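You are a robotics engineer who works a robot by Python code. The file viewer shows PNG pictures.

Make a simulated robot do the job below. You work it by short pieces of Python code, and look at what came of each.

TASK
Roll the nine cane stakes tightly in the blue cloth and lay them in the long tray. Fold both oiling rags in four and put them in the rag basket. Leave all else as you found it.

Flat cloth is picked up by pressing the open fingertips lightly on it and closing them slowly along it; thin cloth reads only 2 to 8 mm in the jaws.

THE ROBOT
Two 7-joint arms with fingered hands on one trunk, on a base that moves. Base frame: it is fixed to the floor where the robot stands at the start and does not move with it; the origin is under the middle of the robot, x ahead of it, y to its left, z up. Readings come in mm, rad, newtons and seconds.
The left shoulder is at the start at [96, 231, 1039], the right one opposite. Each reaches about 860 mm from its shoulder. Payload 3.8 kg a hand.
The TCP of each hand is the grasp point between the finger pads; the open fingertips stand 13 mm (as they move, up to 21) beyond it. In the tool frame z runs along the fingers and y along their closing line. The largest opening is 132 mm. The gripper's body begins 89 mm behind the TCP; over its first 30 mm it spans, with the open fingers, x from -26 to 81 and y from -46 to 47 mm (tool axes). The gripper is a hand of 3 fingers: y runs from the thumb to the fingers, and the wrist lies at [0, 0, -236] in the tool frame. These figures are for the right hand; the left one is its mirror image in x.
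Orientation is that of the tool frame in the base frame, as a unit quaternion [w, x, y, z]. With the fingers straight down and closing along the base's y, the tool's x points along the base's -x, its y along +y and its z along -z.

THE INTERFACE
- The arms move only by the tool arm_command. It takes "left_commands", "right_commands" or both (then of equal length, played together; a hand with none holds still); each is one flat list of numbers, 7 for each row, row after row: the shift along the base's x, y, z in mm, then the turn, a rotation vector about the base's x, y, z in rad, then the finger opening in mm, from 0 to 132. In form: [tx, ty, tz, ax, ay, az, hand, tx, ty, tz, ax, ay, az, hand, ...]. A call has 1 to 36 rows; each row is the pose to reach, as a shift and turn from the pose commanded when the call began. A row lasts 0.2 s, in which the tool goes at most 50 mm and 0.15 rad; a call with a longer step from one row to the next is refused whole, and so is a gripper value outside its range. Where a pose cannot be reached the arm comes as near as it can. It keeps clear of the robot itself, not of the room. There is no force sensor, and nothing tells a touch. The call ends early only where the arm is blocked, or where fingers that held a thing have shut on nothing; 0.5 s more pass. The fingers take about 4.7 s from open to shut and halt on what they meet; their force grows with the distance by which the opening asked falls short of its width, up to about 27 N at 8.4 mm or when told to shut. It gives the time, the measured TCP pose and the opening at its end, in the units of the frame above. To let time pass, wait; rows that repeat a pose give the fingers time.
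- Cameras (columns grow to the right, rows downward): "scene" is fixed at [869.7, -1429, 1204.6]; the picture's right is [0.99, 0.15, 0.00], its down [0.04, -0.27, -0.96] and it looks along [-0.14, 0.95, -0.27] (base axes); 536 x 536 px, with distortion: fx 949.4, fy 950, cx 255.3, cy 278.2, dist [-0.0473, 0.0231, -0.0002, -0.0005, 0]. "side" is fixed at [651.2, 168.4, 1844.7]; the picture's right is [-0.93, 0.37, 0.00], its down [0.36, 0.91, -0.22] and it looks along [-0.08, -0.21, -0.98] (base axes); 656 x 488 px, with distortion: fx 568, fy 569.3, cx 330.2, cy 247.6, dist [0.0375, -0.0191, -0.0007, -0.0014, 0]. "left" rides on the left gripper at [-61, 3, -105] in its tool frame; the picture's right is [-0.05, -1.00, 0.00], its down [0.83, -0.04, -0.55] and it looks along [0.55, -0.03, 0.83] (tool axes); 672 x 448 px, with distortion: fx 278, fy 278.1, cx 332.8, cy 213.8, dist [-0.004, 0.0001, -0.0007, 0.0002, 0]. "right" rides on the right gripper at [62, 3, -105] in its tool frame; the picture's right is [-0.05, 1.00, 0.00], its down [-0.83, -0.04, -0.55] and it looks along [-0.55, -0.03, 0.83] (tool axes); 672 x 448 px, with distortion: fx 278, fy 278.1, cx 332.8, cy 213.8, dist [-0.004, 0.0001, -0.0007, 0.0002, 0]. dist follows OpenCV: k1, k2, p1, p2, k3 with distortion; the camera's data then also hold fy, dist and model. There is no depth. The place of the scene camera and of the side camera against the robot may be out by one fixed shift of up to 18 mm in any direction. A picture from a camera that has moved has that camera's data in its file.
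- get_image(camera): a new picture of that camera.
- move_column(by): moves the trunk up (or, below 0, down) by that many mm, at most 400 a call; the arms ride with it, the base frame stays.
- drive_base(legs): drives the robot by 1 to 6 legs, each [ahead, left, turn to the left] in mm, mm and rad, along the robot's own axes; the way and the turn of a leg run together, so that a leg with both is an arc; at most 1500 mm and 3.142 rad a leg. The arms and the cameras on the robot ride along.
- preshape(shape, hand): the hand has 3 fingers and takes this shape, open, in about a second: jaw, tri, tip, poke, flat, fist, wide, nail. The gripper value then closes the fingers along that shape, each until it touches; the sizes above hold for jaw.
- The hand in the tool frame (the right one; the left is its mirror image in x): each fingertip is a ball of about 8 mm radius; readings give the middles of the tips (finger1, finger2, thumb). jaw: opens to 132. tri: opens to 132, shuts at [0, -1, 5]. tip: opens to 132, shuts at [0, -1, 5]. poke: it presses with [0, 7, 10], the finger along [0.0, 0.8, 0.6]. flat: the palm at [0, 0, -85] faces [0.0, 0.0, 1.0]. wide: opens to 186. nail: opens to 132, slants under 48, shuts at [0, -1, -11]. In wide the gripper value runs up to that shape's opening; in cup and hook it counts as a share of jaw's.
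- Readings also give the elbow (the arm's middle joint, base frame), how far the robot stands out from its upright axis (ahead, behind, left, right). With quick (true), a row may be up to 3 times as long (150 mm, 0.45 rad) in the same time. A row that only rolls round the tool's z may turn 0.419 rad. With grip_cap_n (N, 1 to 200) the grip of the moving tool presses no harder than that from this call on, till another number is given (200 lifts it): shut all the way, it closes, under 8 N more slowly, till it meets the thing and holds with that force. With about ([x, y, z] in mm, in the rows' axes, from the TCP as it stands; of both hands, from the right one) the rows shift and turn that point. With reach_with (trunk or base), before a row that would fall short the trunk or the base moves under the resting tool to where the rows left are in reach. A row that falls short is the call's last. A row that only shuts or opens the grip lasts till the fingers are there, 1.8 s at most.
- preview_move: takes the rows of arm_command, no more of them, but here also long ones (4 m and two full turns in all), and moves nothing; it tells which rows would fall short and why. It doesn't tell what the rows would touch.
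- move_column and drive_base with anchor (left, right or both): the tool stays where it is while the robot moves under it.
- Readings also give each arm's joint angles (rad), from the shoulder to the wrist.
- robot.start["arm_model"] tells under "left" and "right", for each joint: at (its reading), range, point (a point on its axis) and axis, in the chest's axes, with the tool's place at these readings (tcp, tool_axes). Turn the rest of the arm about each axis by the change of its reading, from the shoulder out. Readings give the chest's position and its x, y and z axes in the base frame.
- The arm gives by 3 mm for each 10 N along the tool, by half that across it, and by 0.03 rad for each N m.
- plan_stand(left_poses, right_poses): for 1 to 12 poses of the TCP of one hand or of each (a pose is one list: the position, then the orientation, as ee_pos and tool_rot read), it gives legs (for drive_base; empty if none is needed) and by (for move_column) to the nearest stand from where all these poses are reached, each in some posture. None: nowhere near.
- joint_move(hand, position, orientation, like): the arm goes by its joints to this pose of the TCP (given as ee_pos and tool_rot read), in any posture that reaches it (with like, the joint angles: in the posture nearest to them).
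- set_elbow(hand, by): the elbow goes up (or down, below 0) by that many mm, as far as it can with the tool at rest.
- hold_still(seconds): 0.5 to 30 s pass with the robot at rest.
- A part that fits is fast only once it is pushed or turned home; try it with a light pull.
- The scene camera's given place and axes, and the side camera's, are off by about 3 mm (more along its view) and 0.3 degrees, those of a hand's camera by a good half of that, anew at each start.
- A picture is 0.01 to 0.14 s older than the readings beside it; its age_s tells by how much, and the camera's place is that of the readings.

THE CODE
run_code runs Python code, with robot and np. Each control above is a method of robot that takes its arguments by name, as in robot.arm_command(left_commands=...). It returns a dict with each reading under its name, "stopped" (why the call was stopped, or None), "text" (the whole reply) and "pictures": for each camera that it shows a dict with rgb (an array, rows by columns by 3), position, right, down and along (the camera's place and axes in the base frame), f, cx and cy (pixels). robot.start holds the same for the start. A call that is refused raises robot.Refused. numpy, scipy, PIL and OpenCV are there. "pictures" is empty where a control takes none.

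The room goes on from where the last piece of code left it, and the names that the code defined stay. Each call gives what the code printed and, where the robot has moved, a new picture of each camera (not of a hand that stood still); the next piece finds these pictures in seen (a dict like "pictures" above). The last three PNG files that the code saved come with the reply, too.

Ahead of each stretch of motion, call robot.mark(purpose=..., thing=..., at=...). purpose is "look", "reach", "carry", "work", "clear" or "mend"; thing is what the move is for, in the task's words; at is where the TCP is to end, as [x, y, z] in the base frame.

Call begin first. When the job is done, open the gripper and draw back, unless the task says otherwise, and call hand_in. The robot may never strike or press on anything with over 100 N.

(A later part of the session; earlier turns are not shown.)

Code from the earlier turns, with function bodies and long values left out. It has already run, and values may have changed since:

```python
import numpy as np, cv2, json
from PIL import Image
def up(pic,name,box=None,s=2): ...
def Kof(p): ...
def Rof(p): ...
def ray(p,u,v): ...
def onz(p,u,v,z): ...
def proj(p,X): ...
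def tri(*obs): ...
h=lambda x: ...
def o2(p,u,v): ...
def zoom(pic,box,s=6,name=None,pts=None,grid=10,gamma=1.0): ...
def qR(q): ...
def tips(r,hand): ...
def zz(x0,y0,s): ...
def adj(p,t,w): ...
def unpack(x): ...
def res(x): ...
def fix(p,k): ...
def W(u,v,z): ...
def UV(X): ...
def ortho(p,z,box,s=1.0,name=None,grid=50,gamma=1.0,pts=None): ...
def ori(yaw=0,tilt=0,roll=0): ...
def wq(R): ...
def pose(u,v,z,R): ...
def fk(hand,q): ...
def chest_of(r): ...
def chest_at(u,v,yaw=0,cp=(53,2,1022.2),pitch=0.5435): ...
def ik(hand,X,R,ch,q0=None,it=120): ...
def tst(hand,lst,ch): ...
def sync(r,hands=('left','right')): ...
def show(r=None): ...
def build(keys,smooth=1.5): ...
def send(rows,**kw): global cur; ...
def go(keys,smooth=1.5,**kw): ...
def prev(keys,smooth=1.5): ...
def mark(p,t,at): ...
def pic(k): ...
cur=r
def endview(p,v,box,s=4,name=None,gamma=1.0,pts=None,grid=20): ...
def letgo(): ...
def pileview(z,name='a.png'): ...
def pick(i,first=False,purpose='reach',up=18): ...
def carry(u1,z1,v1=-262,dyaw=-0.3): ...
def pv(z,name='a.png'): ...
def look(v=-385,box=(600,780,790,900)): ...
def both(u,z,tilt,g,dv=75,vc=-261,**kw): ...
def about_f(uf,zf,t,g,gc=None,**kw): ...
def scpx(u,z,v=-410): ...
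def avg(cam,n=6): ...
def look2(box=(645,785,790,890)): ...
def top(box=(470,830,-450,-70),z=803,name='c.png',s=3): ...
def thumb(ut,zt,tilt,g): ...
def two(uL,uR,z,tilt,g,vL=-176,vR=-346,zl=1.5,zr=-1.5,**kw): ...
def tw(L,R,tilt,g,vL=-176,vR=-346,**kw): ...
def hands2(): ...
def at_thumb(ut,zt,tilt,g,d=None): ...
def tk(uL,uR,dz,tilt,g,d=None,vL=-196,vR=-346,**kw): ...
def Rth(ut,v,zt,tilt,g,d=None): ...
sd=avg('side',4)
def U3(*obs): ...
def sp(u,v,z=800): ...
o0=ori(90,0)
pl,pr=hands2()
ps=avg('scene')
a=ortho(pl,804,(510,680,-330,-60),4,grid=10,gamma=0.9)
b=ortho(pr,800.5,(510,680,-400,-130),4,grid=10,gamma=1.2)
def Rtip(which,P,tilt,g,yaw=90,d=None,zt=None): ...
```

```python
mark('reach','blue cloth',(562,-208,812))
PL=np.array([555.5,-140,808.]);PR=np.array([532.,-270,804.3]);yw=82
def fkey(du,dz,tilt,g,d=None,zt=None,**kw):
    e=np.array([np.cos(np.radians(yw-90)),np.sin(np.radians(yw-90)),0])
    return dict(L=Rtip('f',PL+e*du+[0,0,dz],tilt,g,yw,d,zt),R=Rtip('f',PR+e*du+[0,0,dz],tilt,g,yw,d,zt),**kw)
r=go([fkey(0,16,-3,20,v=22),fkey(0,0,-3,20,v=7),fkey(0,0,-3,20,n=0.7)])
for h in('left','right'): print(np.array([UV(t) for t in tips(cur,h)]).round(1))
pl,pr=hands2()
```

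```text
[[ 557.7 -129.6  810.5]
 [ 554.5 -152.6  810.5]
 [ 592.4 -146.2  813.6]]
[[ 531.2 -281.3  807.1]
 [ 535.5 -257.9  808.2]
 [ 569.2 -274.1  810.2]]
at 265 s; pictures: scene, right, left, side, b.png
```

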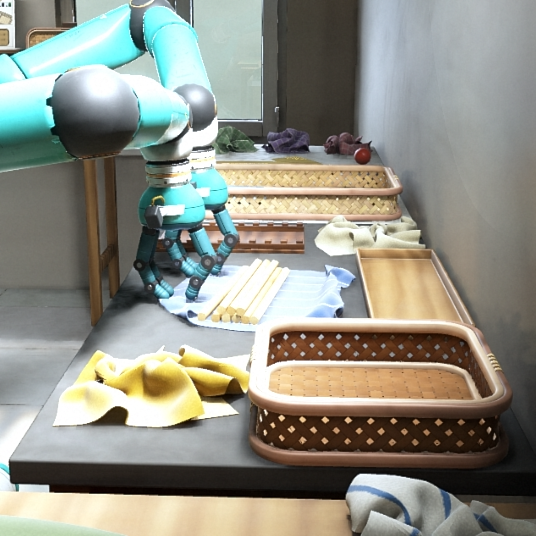

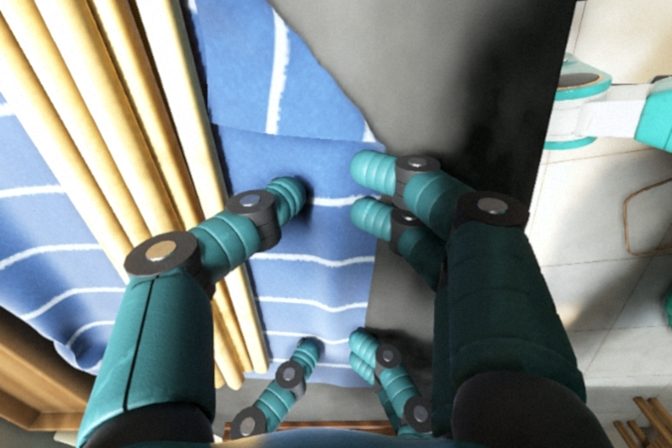

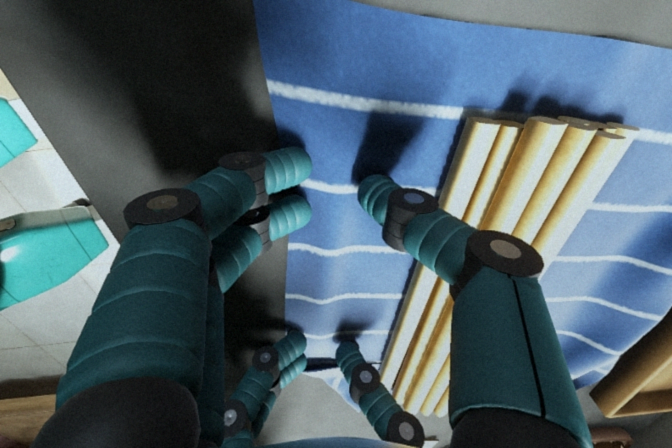

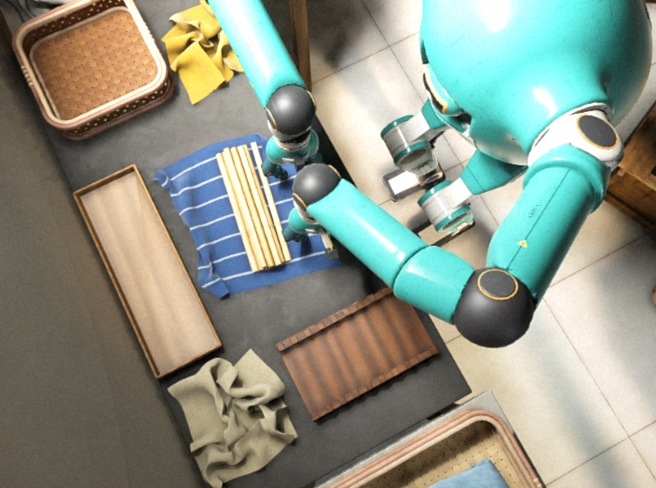

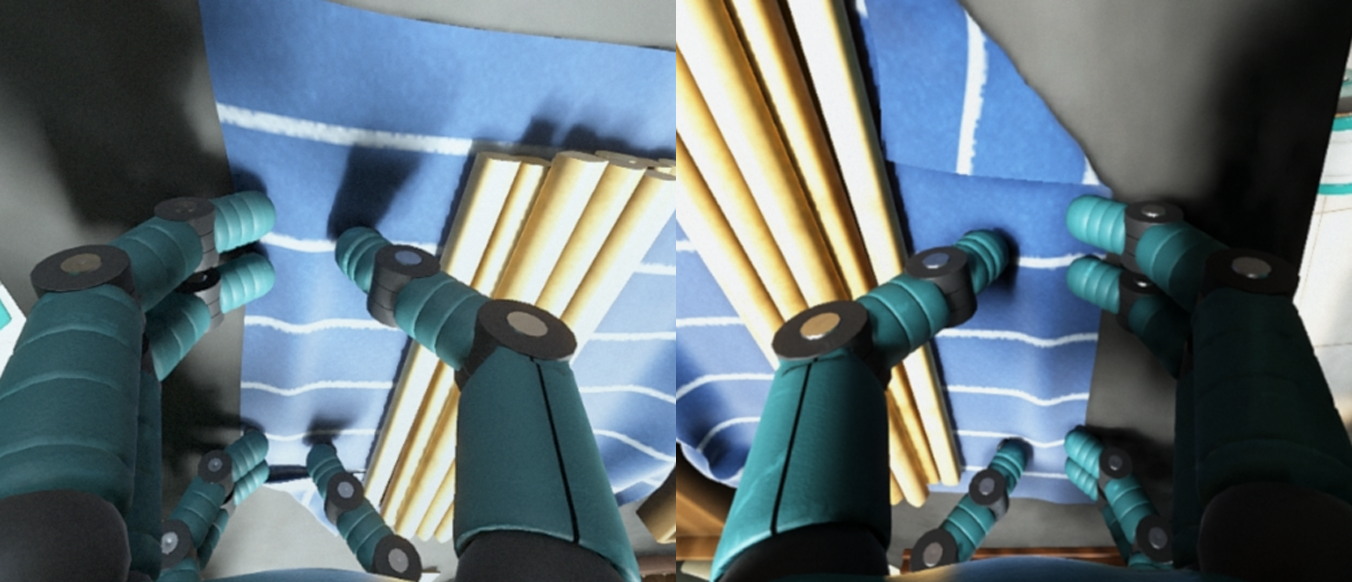

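```python
mark('work','blue cloth',(610,-208,865))
r=go([fkey(3,0,-1,15,n=1),fkey(23,0,-1,0,6.5,4.3,n=4),fkey(23,0,-1,0,6.5,4.3,n=2.5)],grip_cap_n=16)
print(cur['left_fingertips'],cur['right_fingertips'])
oy=ori(yw,0)
r=go([dict(L=((592,-145,828),oy,0),R=((569,-275,824),oy,0),v=8),dict(L=((620,-150,862),oy,0),R=((597,-280,858),oy,0),v=14)])
show()
pl,pr=hands2()
ps=avg('scene');endview(ps,-362,(520,740,790,920),6,'a.png',grid=10,gamma=1.3)
```

```text
[[-11.7, 8.1, 3.0], [11.5, 8.6, 4.6], [0.2, -6.2, 0.9]] [[11.5, 7.0, 3.1], [-12.1, 6.9, 3.6], [0.2, -5.1, 1.2]]
left uvz [ 620.6 -151.7  862.1] w 4.3 zax [ 0. -0. -1.] yax [-0.99  0.14 -0.  ] tips [[-11.9, 6.6, 4.2], [11.5, 8.6, 4.6], [-0.2, -6.4, 1.8]] q [ 2.5   1.   -1.84  1.74 -1.15  1.29  0.98] elb [ 471.   97. 1169.]
right uvz [ 597.1 -280.   858.3] w 6.5 zax [ 0.  0. -1.] yax [-0.99  0.14 -0.  ] tips [[11.5, 7.0, 3.1], [-11.8, 6.3, 3.3], [0.2, -5.1, 1.2]] q [ 2.23  0.85 -1.4   1.73  1.78 -1.54 -1.63] elb [ 509. -566. 1098.]
t 268.3 stopped None
at 268 s; pictures: scene, right, left, side, b.png, a.png
```

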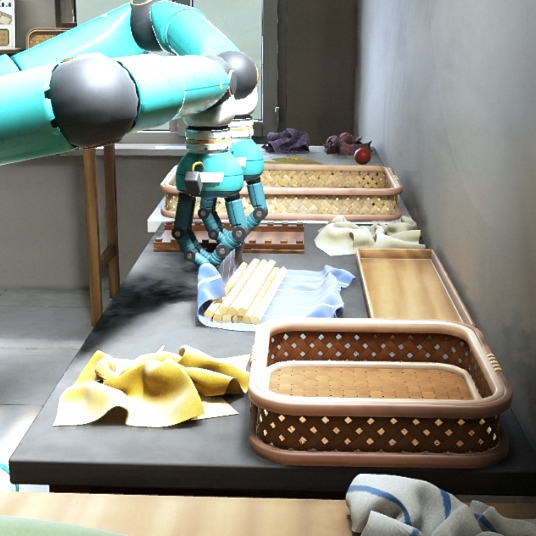

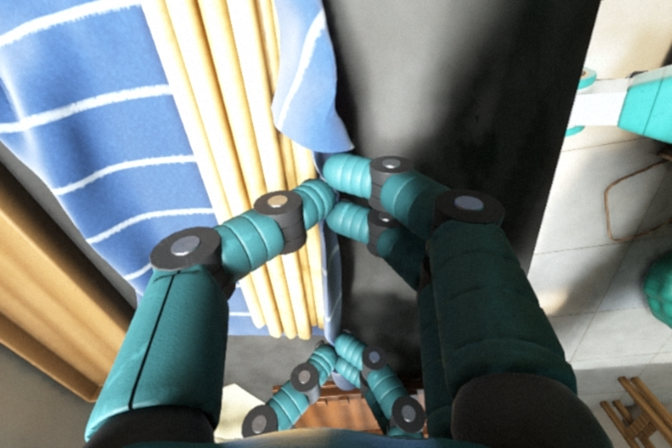

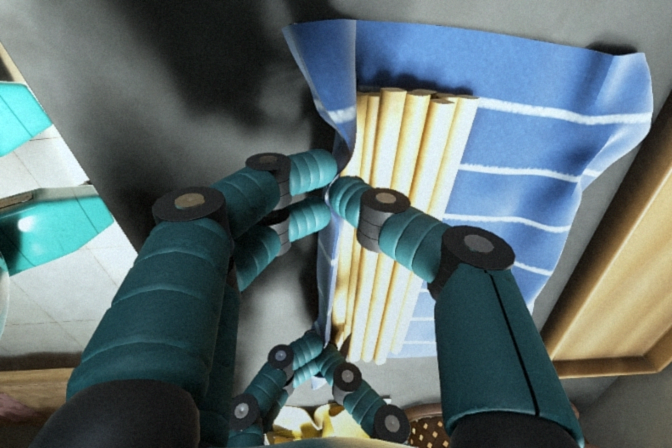

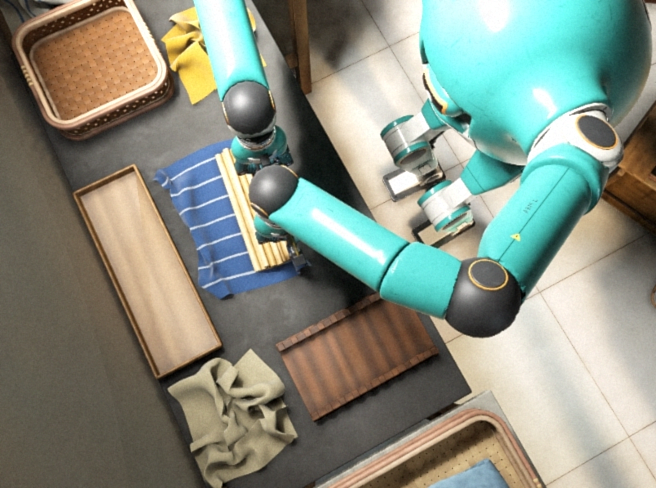

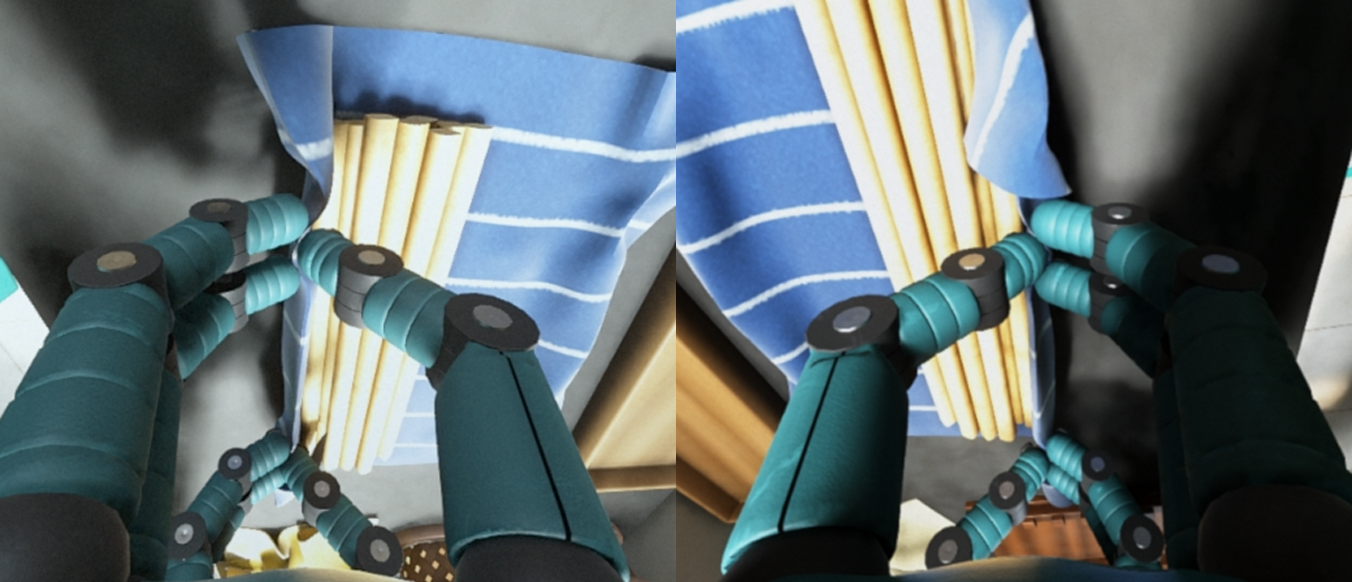

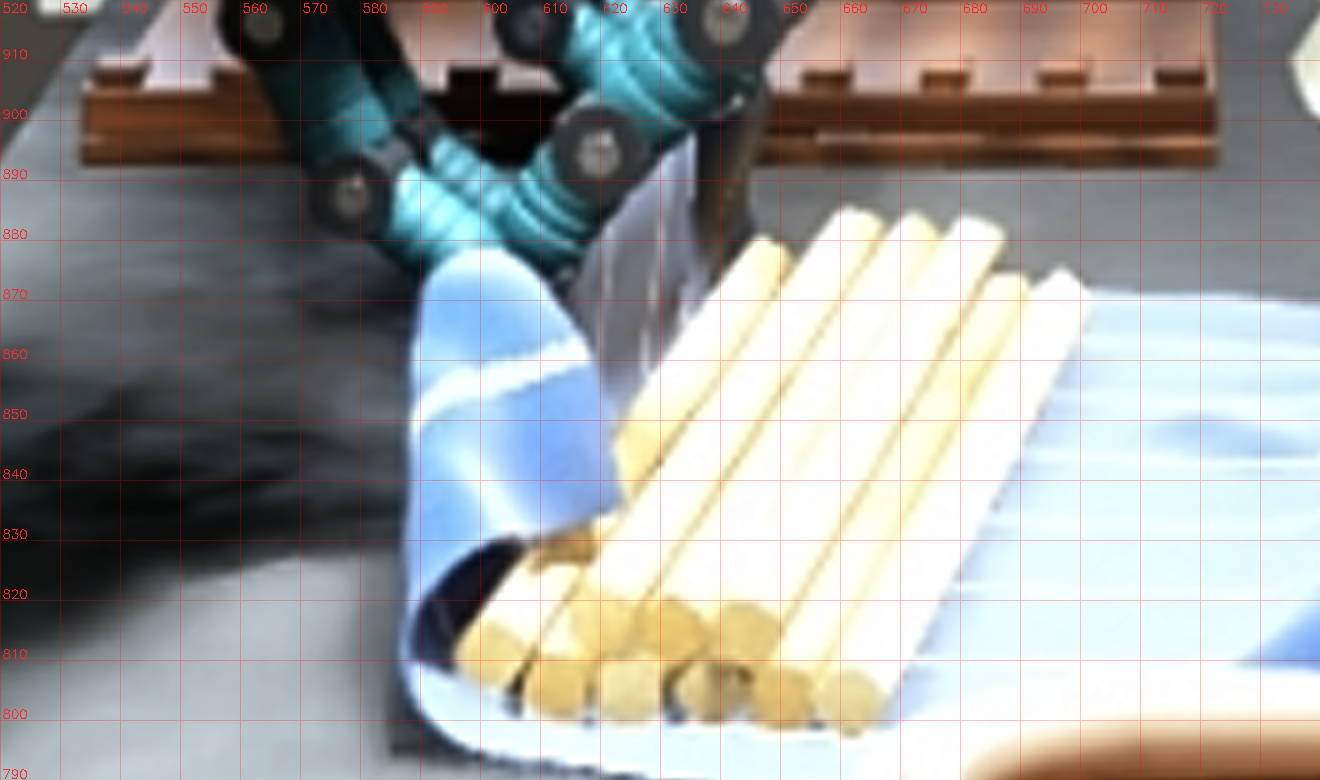

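```python
r=go([dict(L=((642,-154,892),oy,0),R=((618,-284,887),oy,0),v=7)])
show()
pl,pr=hands2()
ps=avg('scene');endview(ps,-362,(520,740,790,920),6,'a.png',grid=10,gamma=1.6)
```

```text
left uvz [ 642.4 -154.8  892.3] w 4.3 zax [ 0. -0. -1.] yax [-0.99  0.14 -0.  ] tips [[-11.9, 6.6, 4.2], [11.5, 8.6, 4.6], [-0.2, -6.4, 1.8]] q [ 2.54  0.96 -1.83  1.61 -1.1   1.36  0.9 ] elb [ 471.   85. 1178.]
right uvz [ 618.4 -283.6  887.3] w 6.5 zax [ 0.  0. -1.] yax [-0.99  0.14 -0.  ] tips [[11.5, 7.0, 3.1], [-11.8, 6.3, 3.3], [0.2, -5.1, 1.2]] q [ 2.27  0.84 -1.39  1.62  1.82 -1.58 -1.72] elb [ 506. -562. 1113.]
t 270.1 stopped None
at 270 s; pictures: scene, right, left, side, b.png, a.png
```

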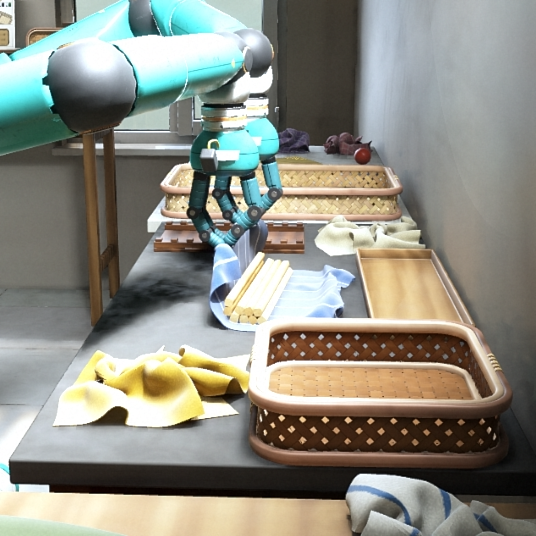

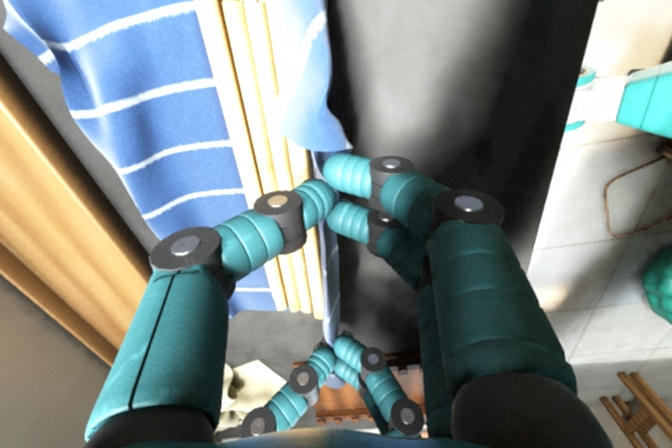

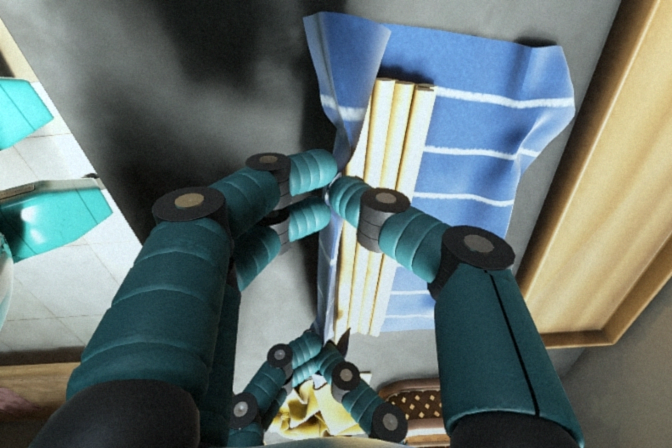

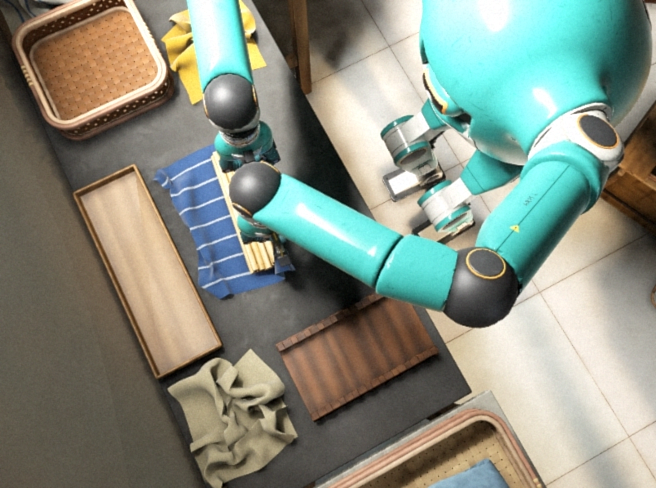

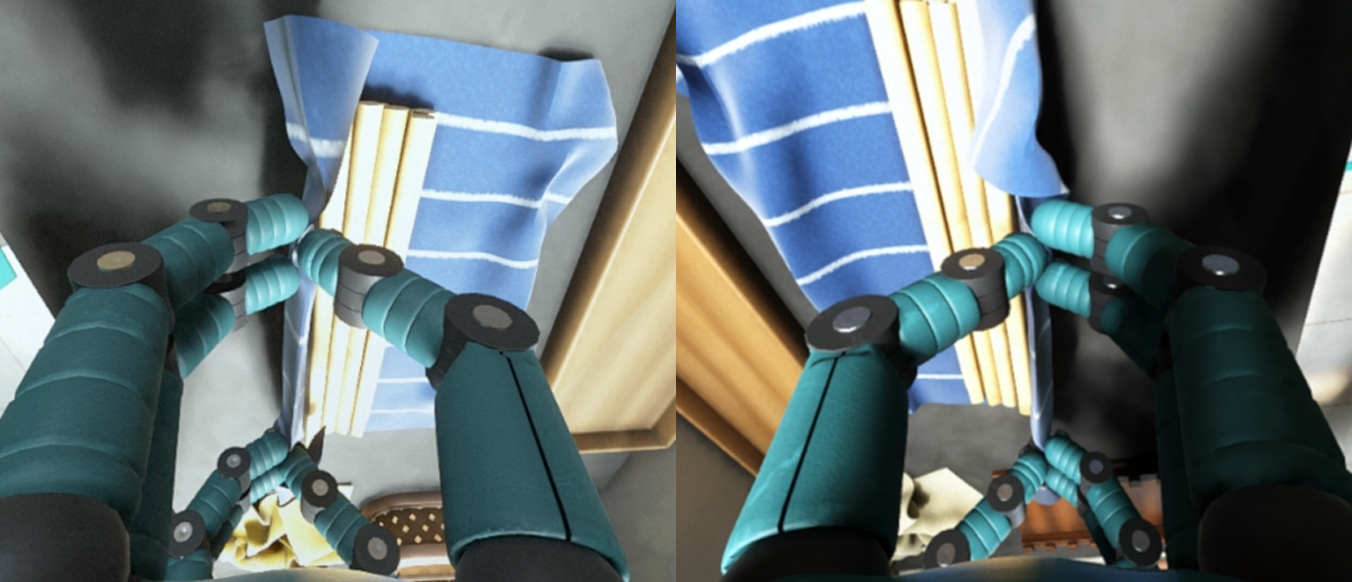

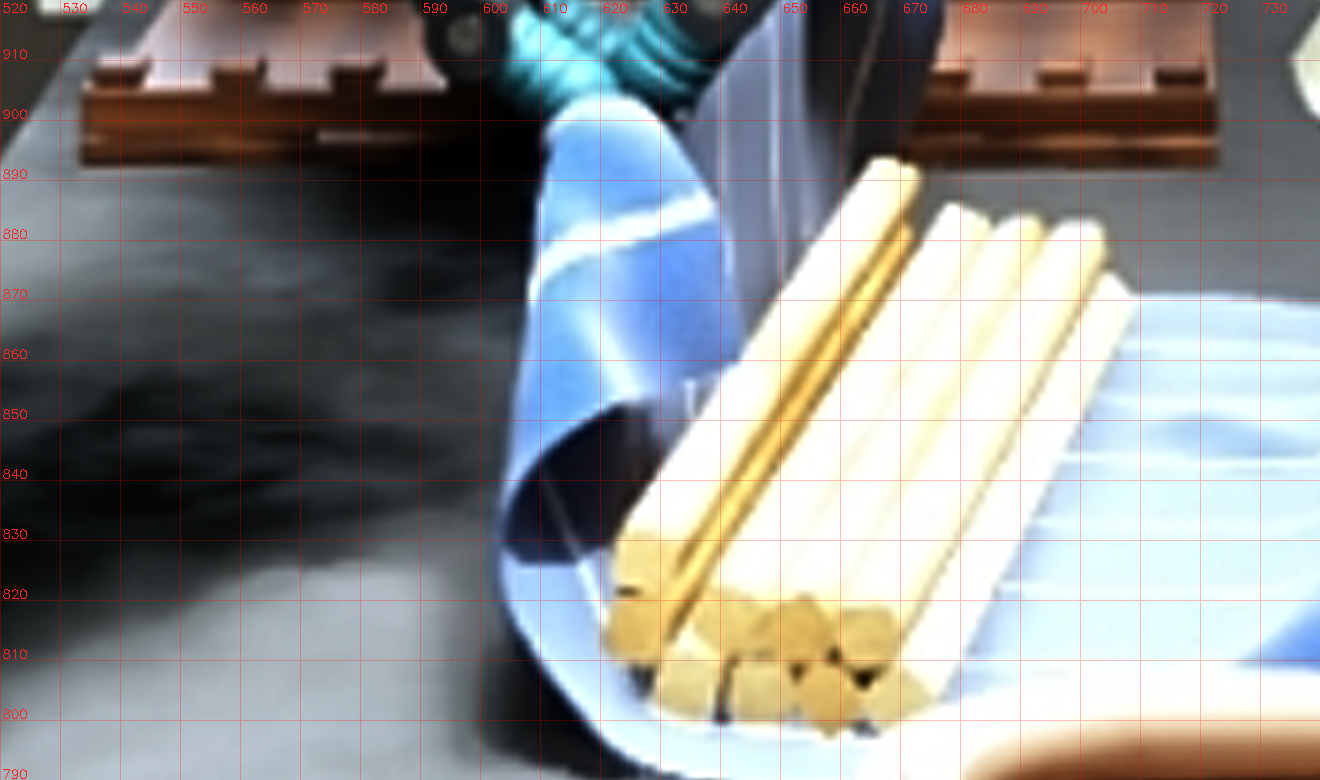

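```python
mark('work','blue cloth',(698,-228,843))
def pk(uR,zR,tilt,g,dL=20,dz=3.5,**kw):
    v=-284-0.14*(uR-618)
    return dict(L=((uR+dL,v+129.5,zR+dz),ori(yw,tilt),g),R=((uR,v,zR),ori(yw,tilt),g),**kw)
r=go([pk(646,884,5,0,23,4.5,v=14),pk(671,870,10,0,22,4,v=14),pk(685,850,15,0,21,v=10),pk(688,841,15,0,21,v=6)])
show()
pl,pr=hands2()
ps=avg('scene');endview(ps,-370,(580,800,790,920),6,'a.png',grid=10,gamma=1.3)
```

```text
left uvz [ 709.  -165.6  844.9] w 4.3 zax [-0.26 -0.   -0.97] yax [-0.96  0.14  0.26] tips [[-11.7, 8.7, 3.2], [11.5, 8.6, 4.6], [-0.2, -6.4, 1.8]] q [ 2.31  0.62 -1.79  0.84 -0.96  1.65  0.5 ] elb [ 517.   -8. 1099.]
right uvz [ 687.8 -293.6  841. ] w 6.1 zax [-0.25 -0.   -0.97] yax [-0.96  0.13  0.25] tips [[11.5, 7.0, 3.1], [-11.8, 6.3, 3.3], [0.2, -5.1, 1.2]] q [ 2.17  0.6  -1.4   0.94  1.88 -1.76 -2.16] elb [ 525. -493. 1062.]
t 272.9 stopped None
at 273 s; pictures: scene, right, left, side, b.png, a.png
```

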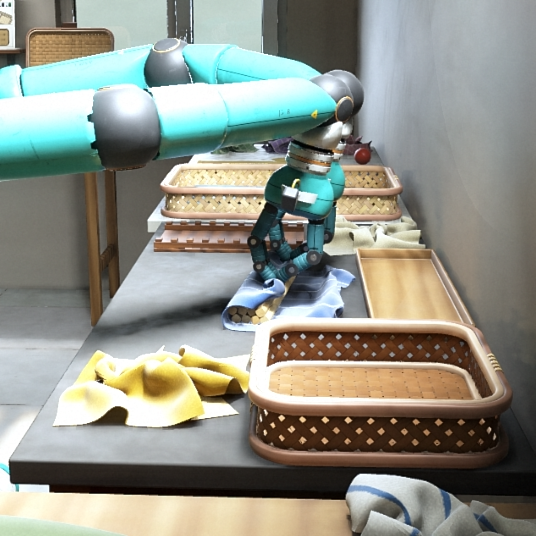

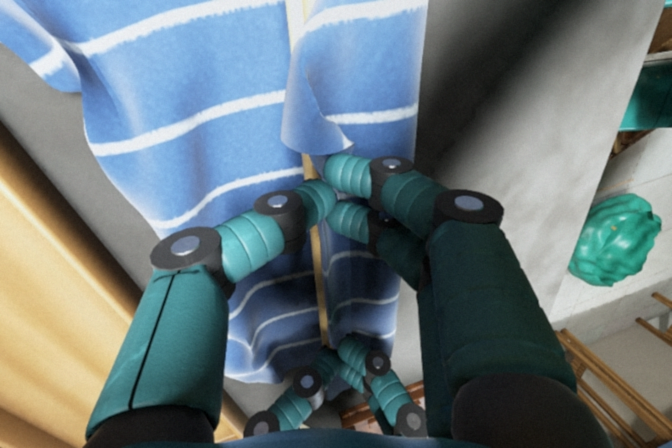

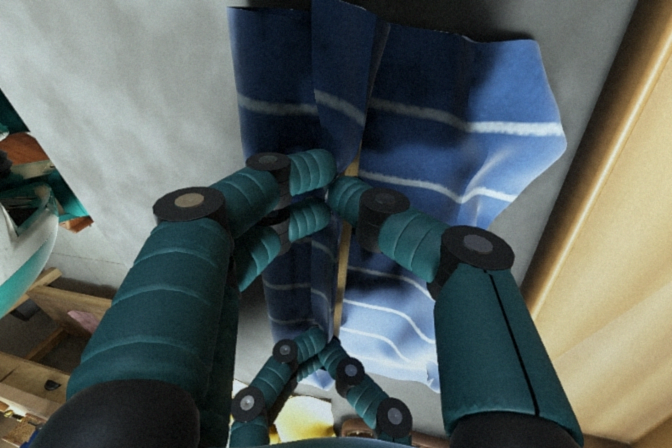

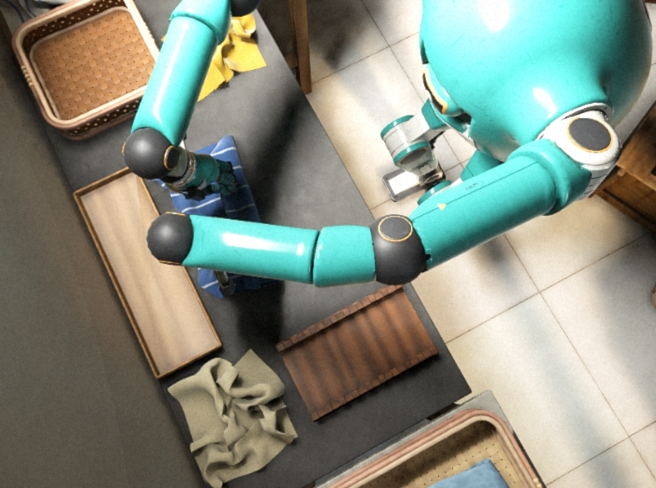

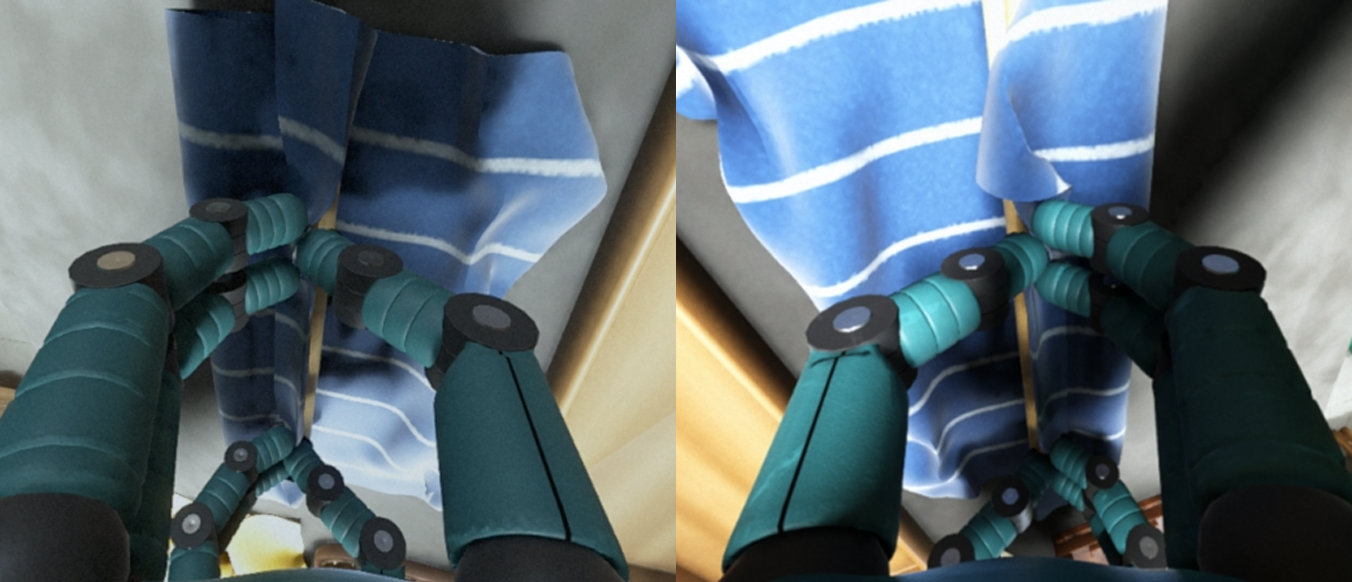

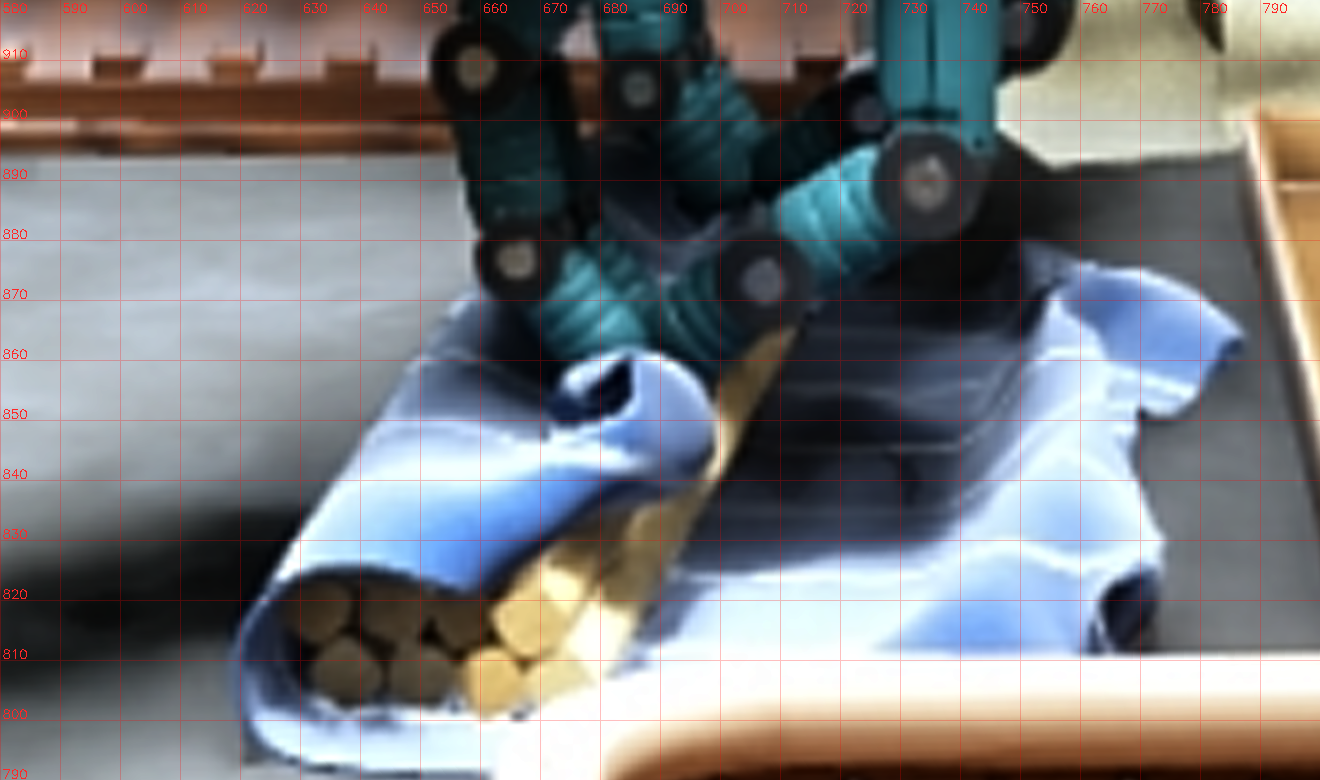

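```python
mark('clear','blue cloth',(730,-240,870))
r=go([pk(690,837.5,15,0,21,n=1),pk(699,836,15,17,21,n=3),pk(708,842,14,22,21,n=2),pk(712,866,8,22,21,v=16)])
mark('reach','blue cloth',(755,-262,868))
r=go([dict(L=((756,-172,872),ori(90,0),24),R=((752,-352,868),ori(90,0),24),v=26)])
show()
pl,pr=hands2()
top((580,830,-430,-70),806,s=3.5)
ps=avg('scene');endview(ps,-370,(580,800,790,920),6,'a.png',grid=10,gamma=1.3)
```

```text
left uvz [ 756.4 -172.3  872.6] w 23.8 zax [-0. -0. -1.] yax [-1.    0.01  0.  ] tips [[-12.2, 20.3, 4.5], [11.5, 20.4, 5.4], [0.1, -20.7, 3.9]] q [ 2.39  0.65 -1.82  0.92 -1.07  1.47  0.68] elb [ 510.   -3. 1126.]
right uvz [ 752.4 -351.9  867.9] w 22.7 zax [ 0.  0. -1.] yax [-1. -0. -0.] tips [[12.7, 19.7, 4.9], [-11.7, 20.4, 4.7], [0.0, -21.1, 3.8]] q [ 2.2   0.75 -1.41  1.03  1.74 -1.62 -2.38] elb [ 518. -538. 1084.]
t 276.8 stopped None
at 277 s; pictures: scene, right, left, side, b.png, c.png, a.png
```

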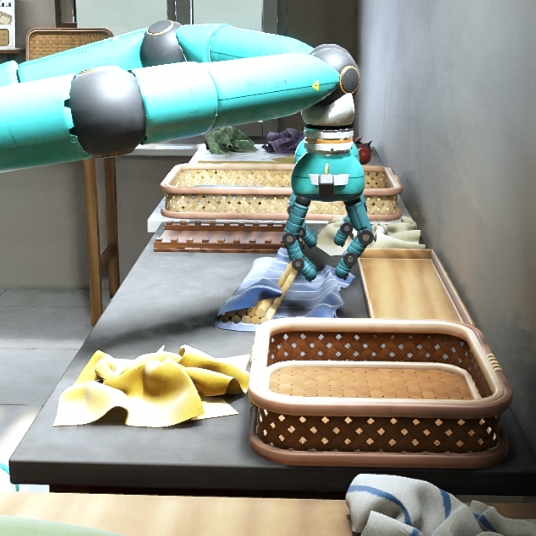

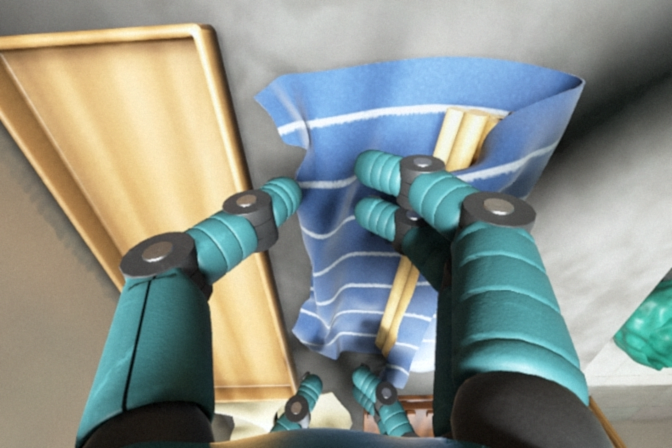

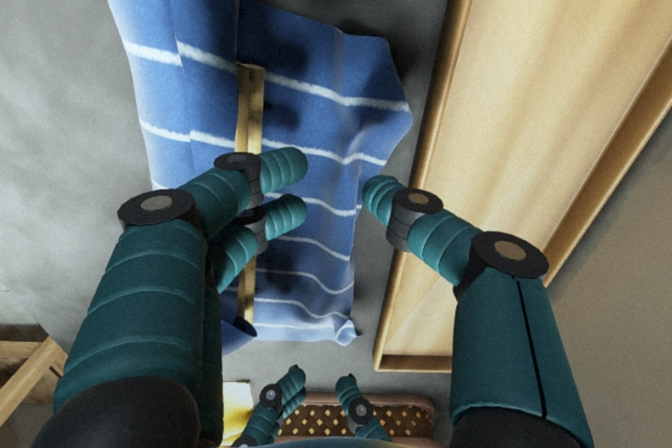

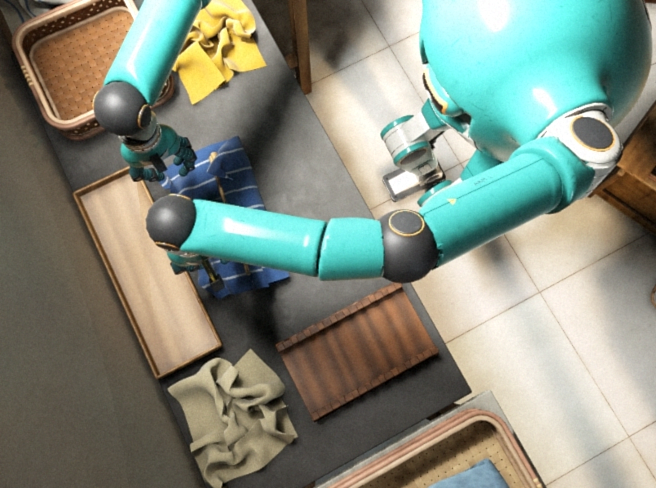

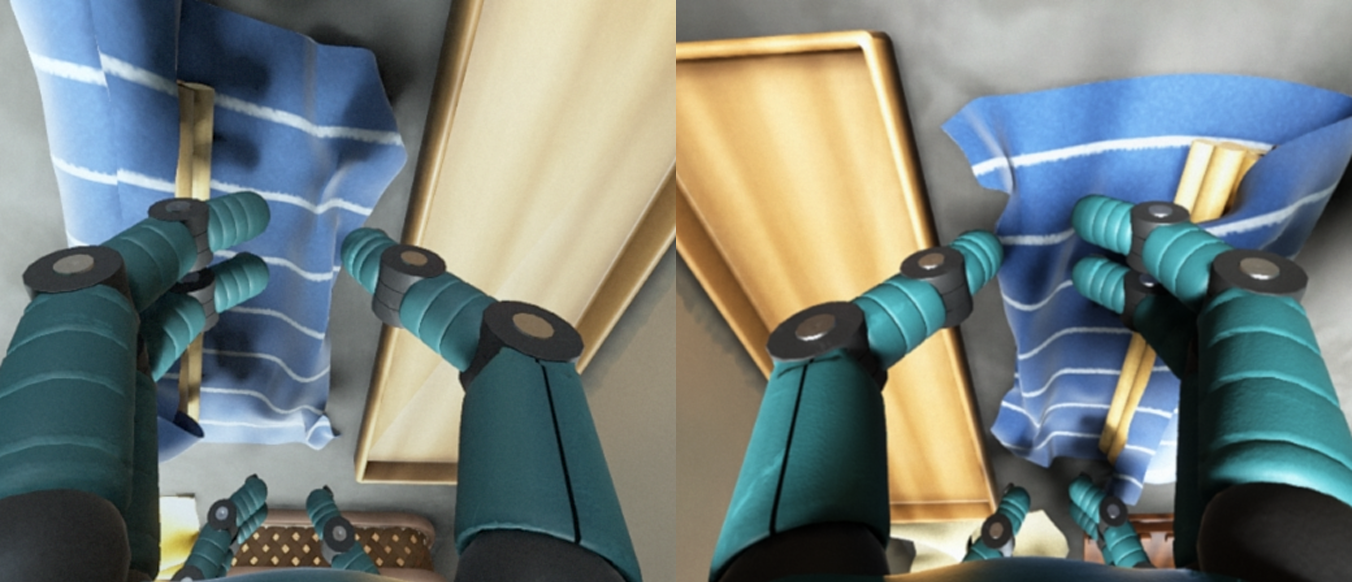

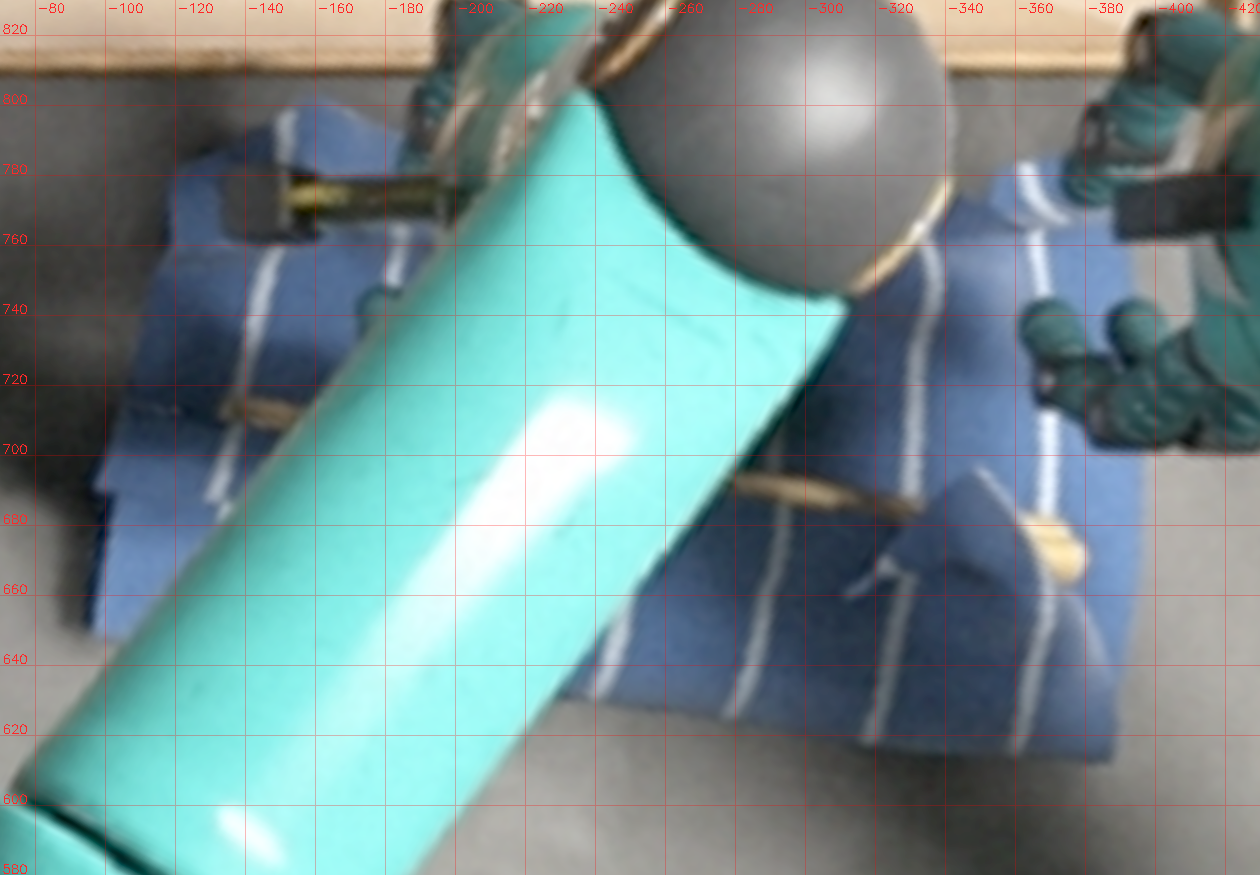

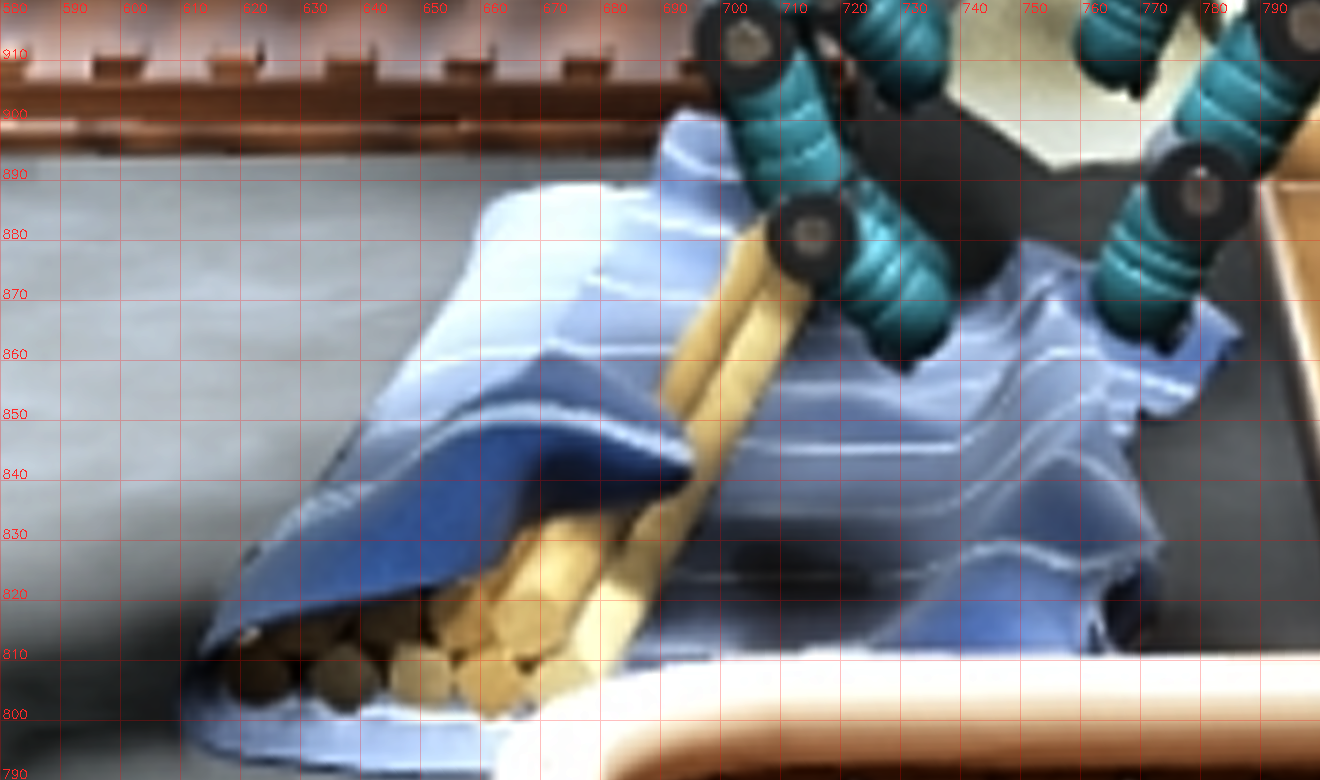

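```python
p0=robot.start['pictures']['side']
p0=dict(p0)
for k in sd:
    if k not in p0: p0[k]=sd[k]
ortho(p0,801,(450,940,-480,-20),2.2,'c.png',grid=20,gamma=0.7)
a=ortho(pl,808,(620,820,-420,-70),3.2,grid=20,gamma=0.7)
b=ortho(pr,805,(620,820,-420,-70),3.2,grid=20,gamma=1.0)
Image.fromarray(np.vstack([a,b])).save('a.png')
Image.fromarray(np.hstack([zoom(pl,(220,0,430,360),3,gamma=0.6,grid=20),zoom(pr,(240,40,450,400),3,gamma=0.9,grid=20)])).save('b.png')
```

```text
at 277 s; pictures: c.png, a.png, b.png
```

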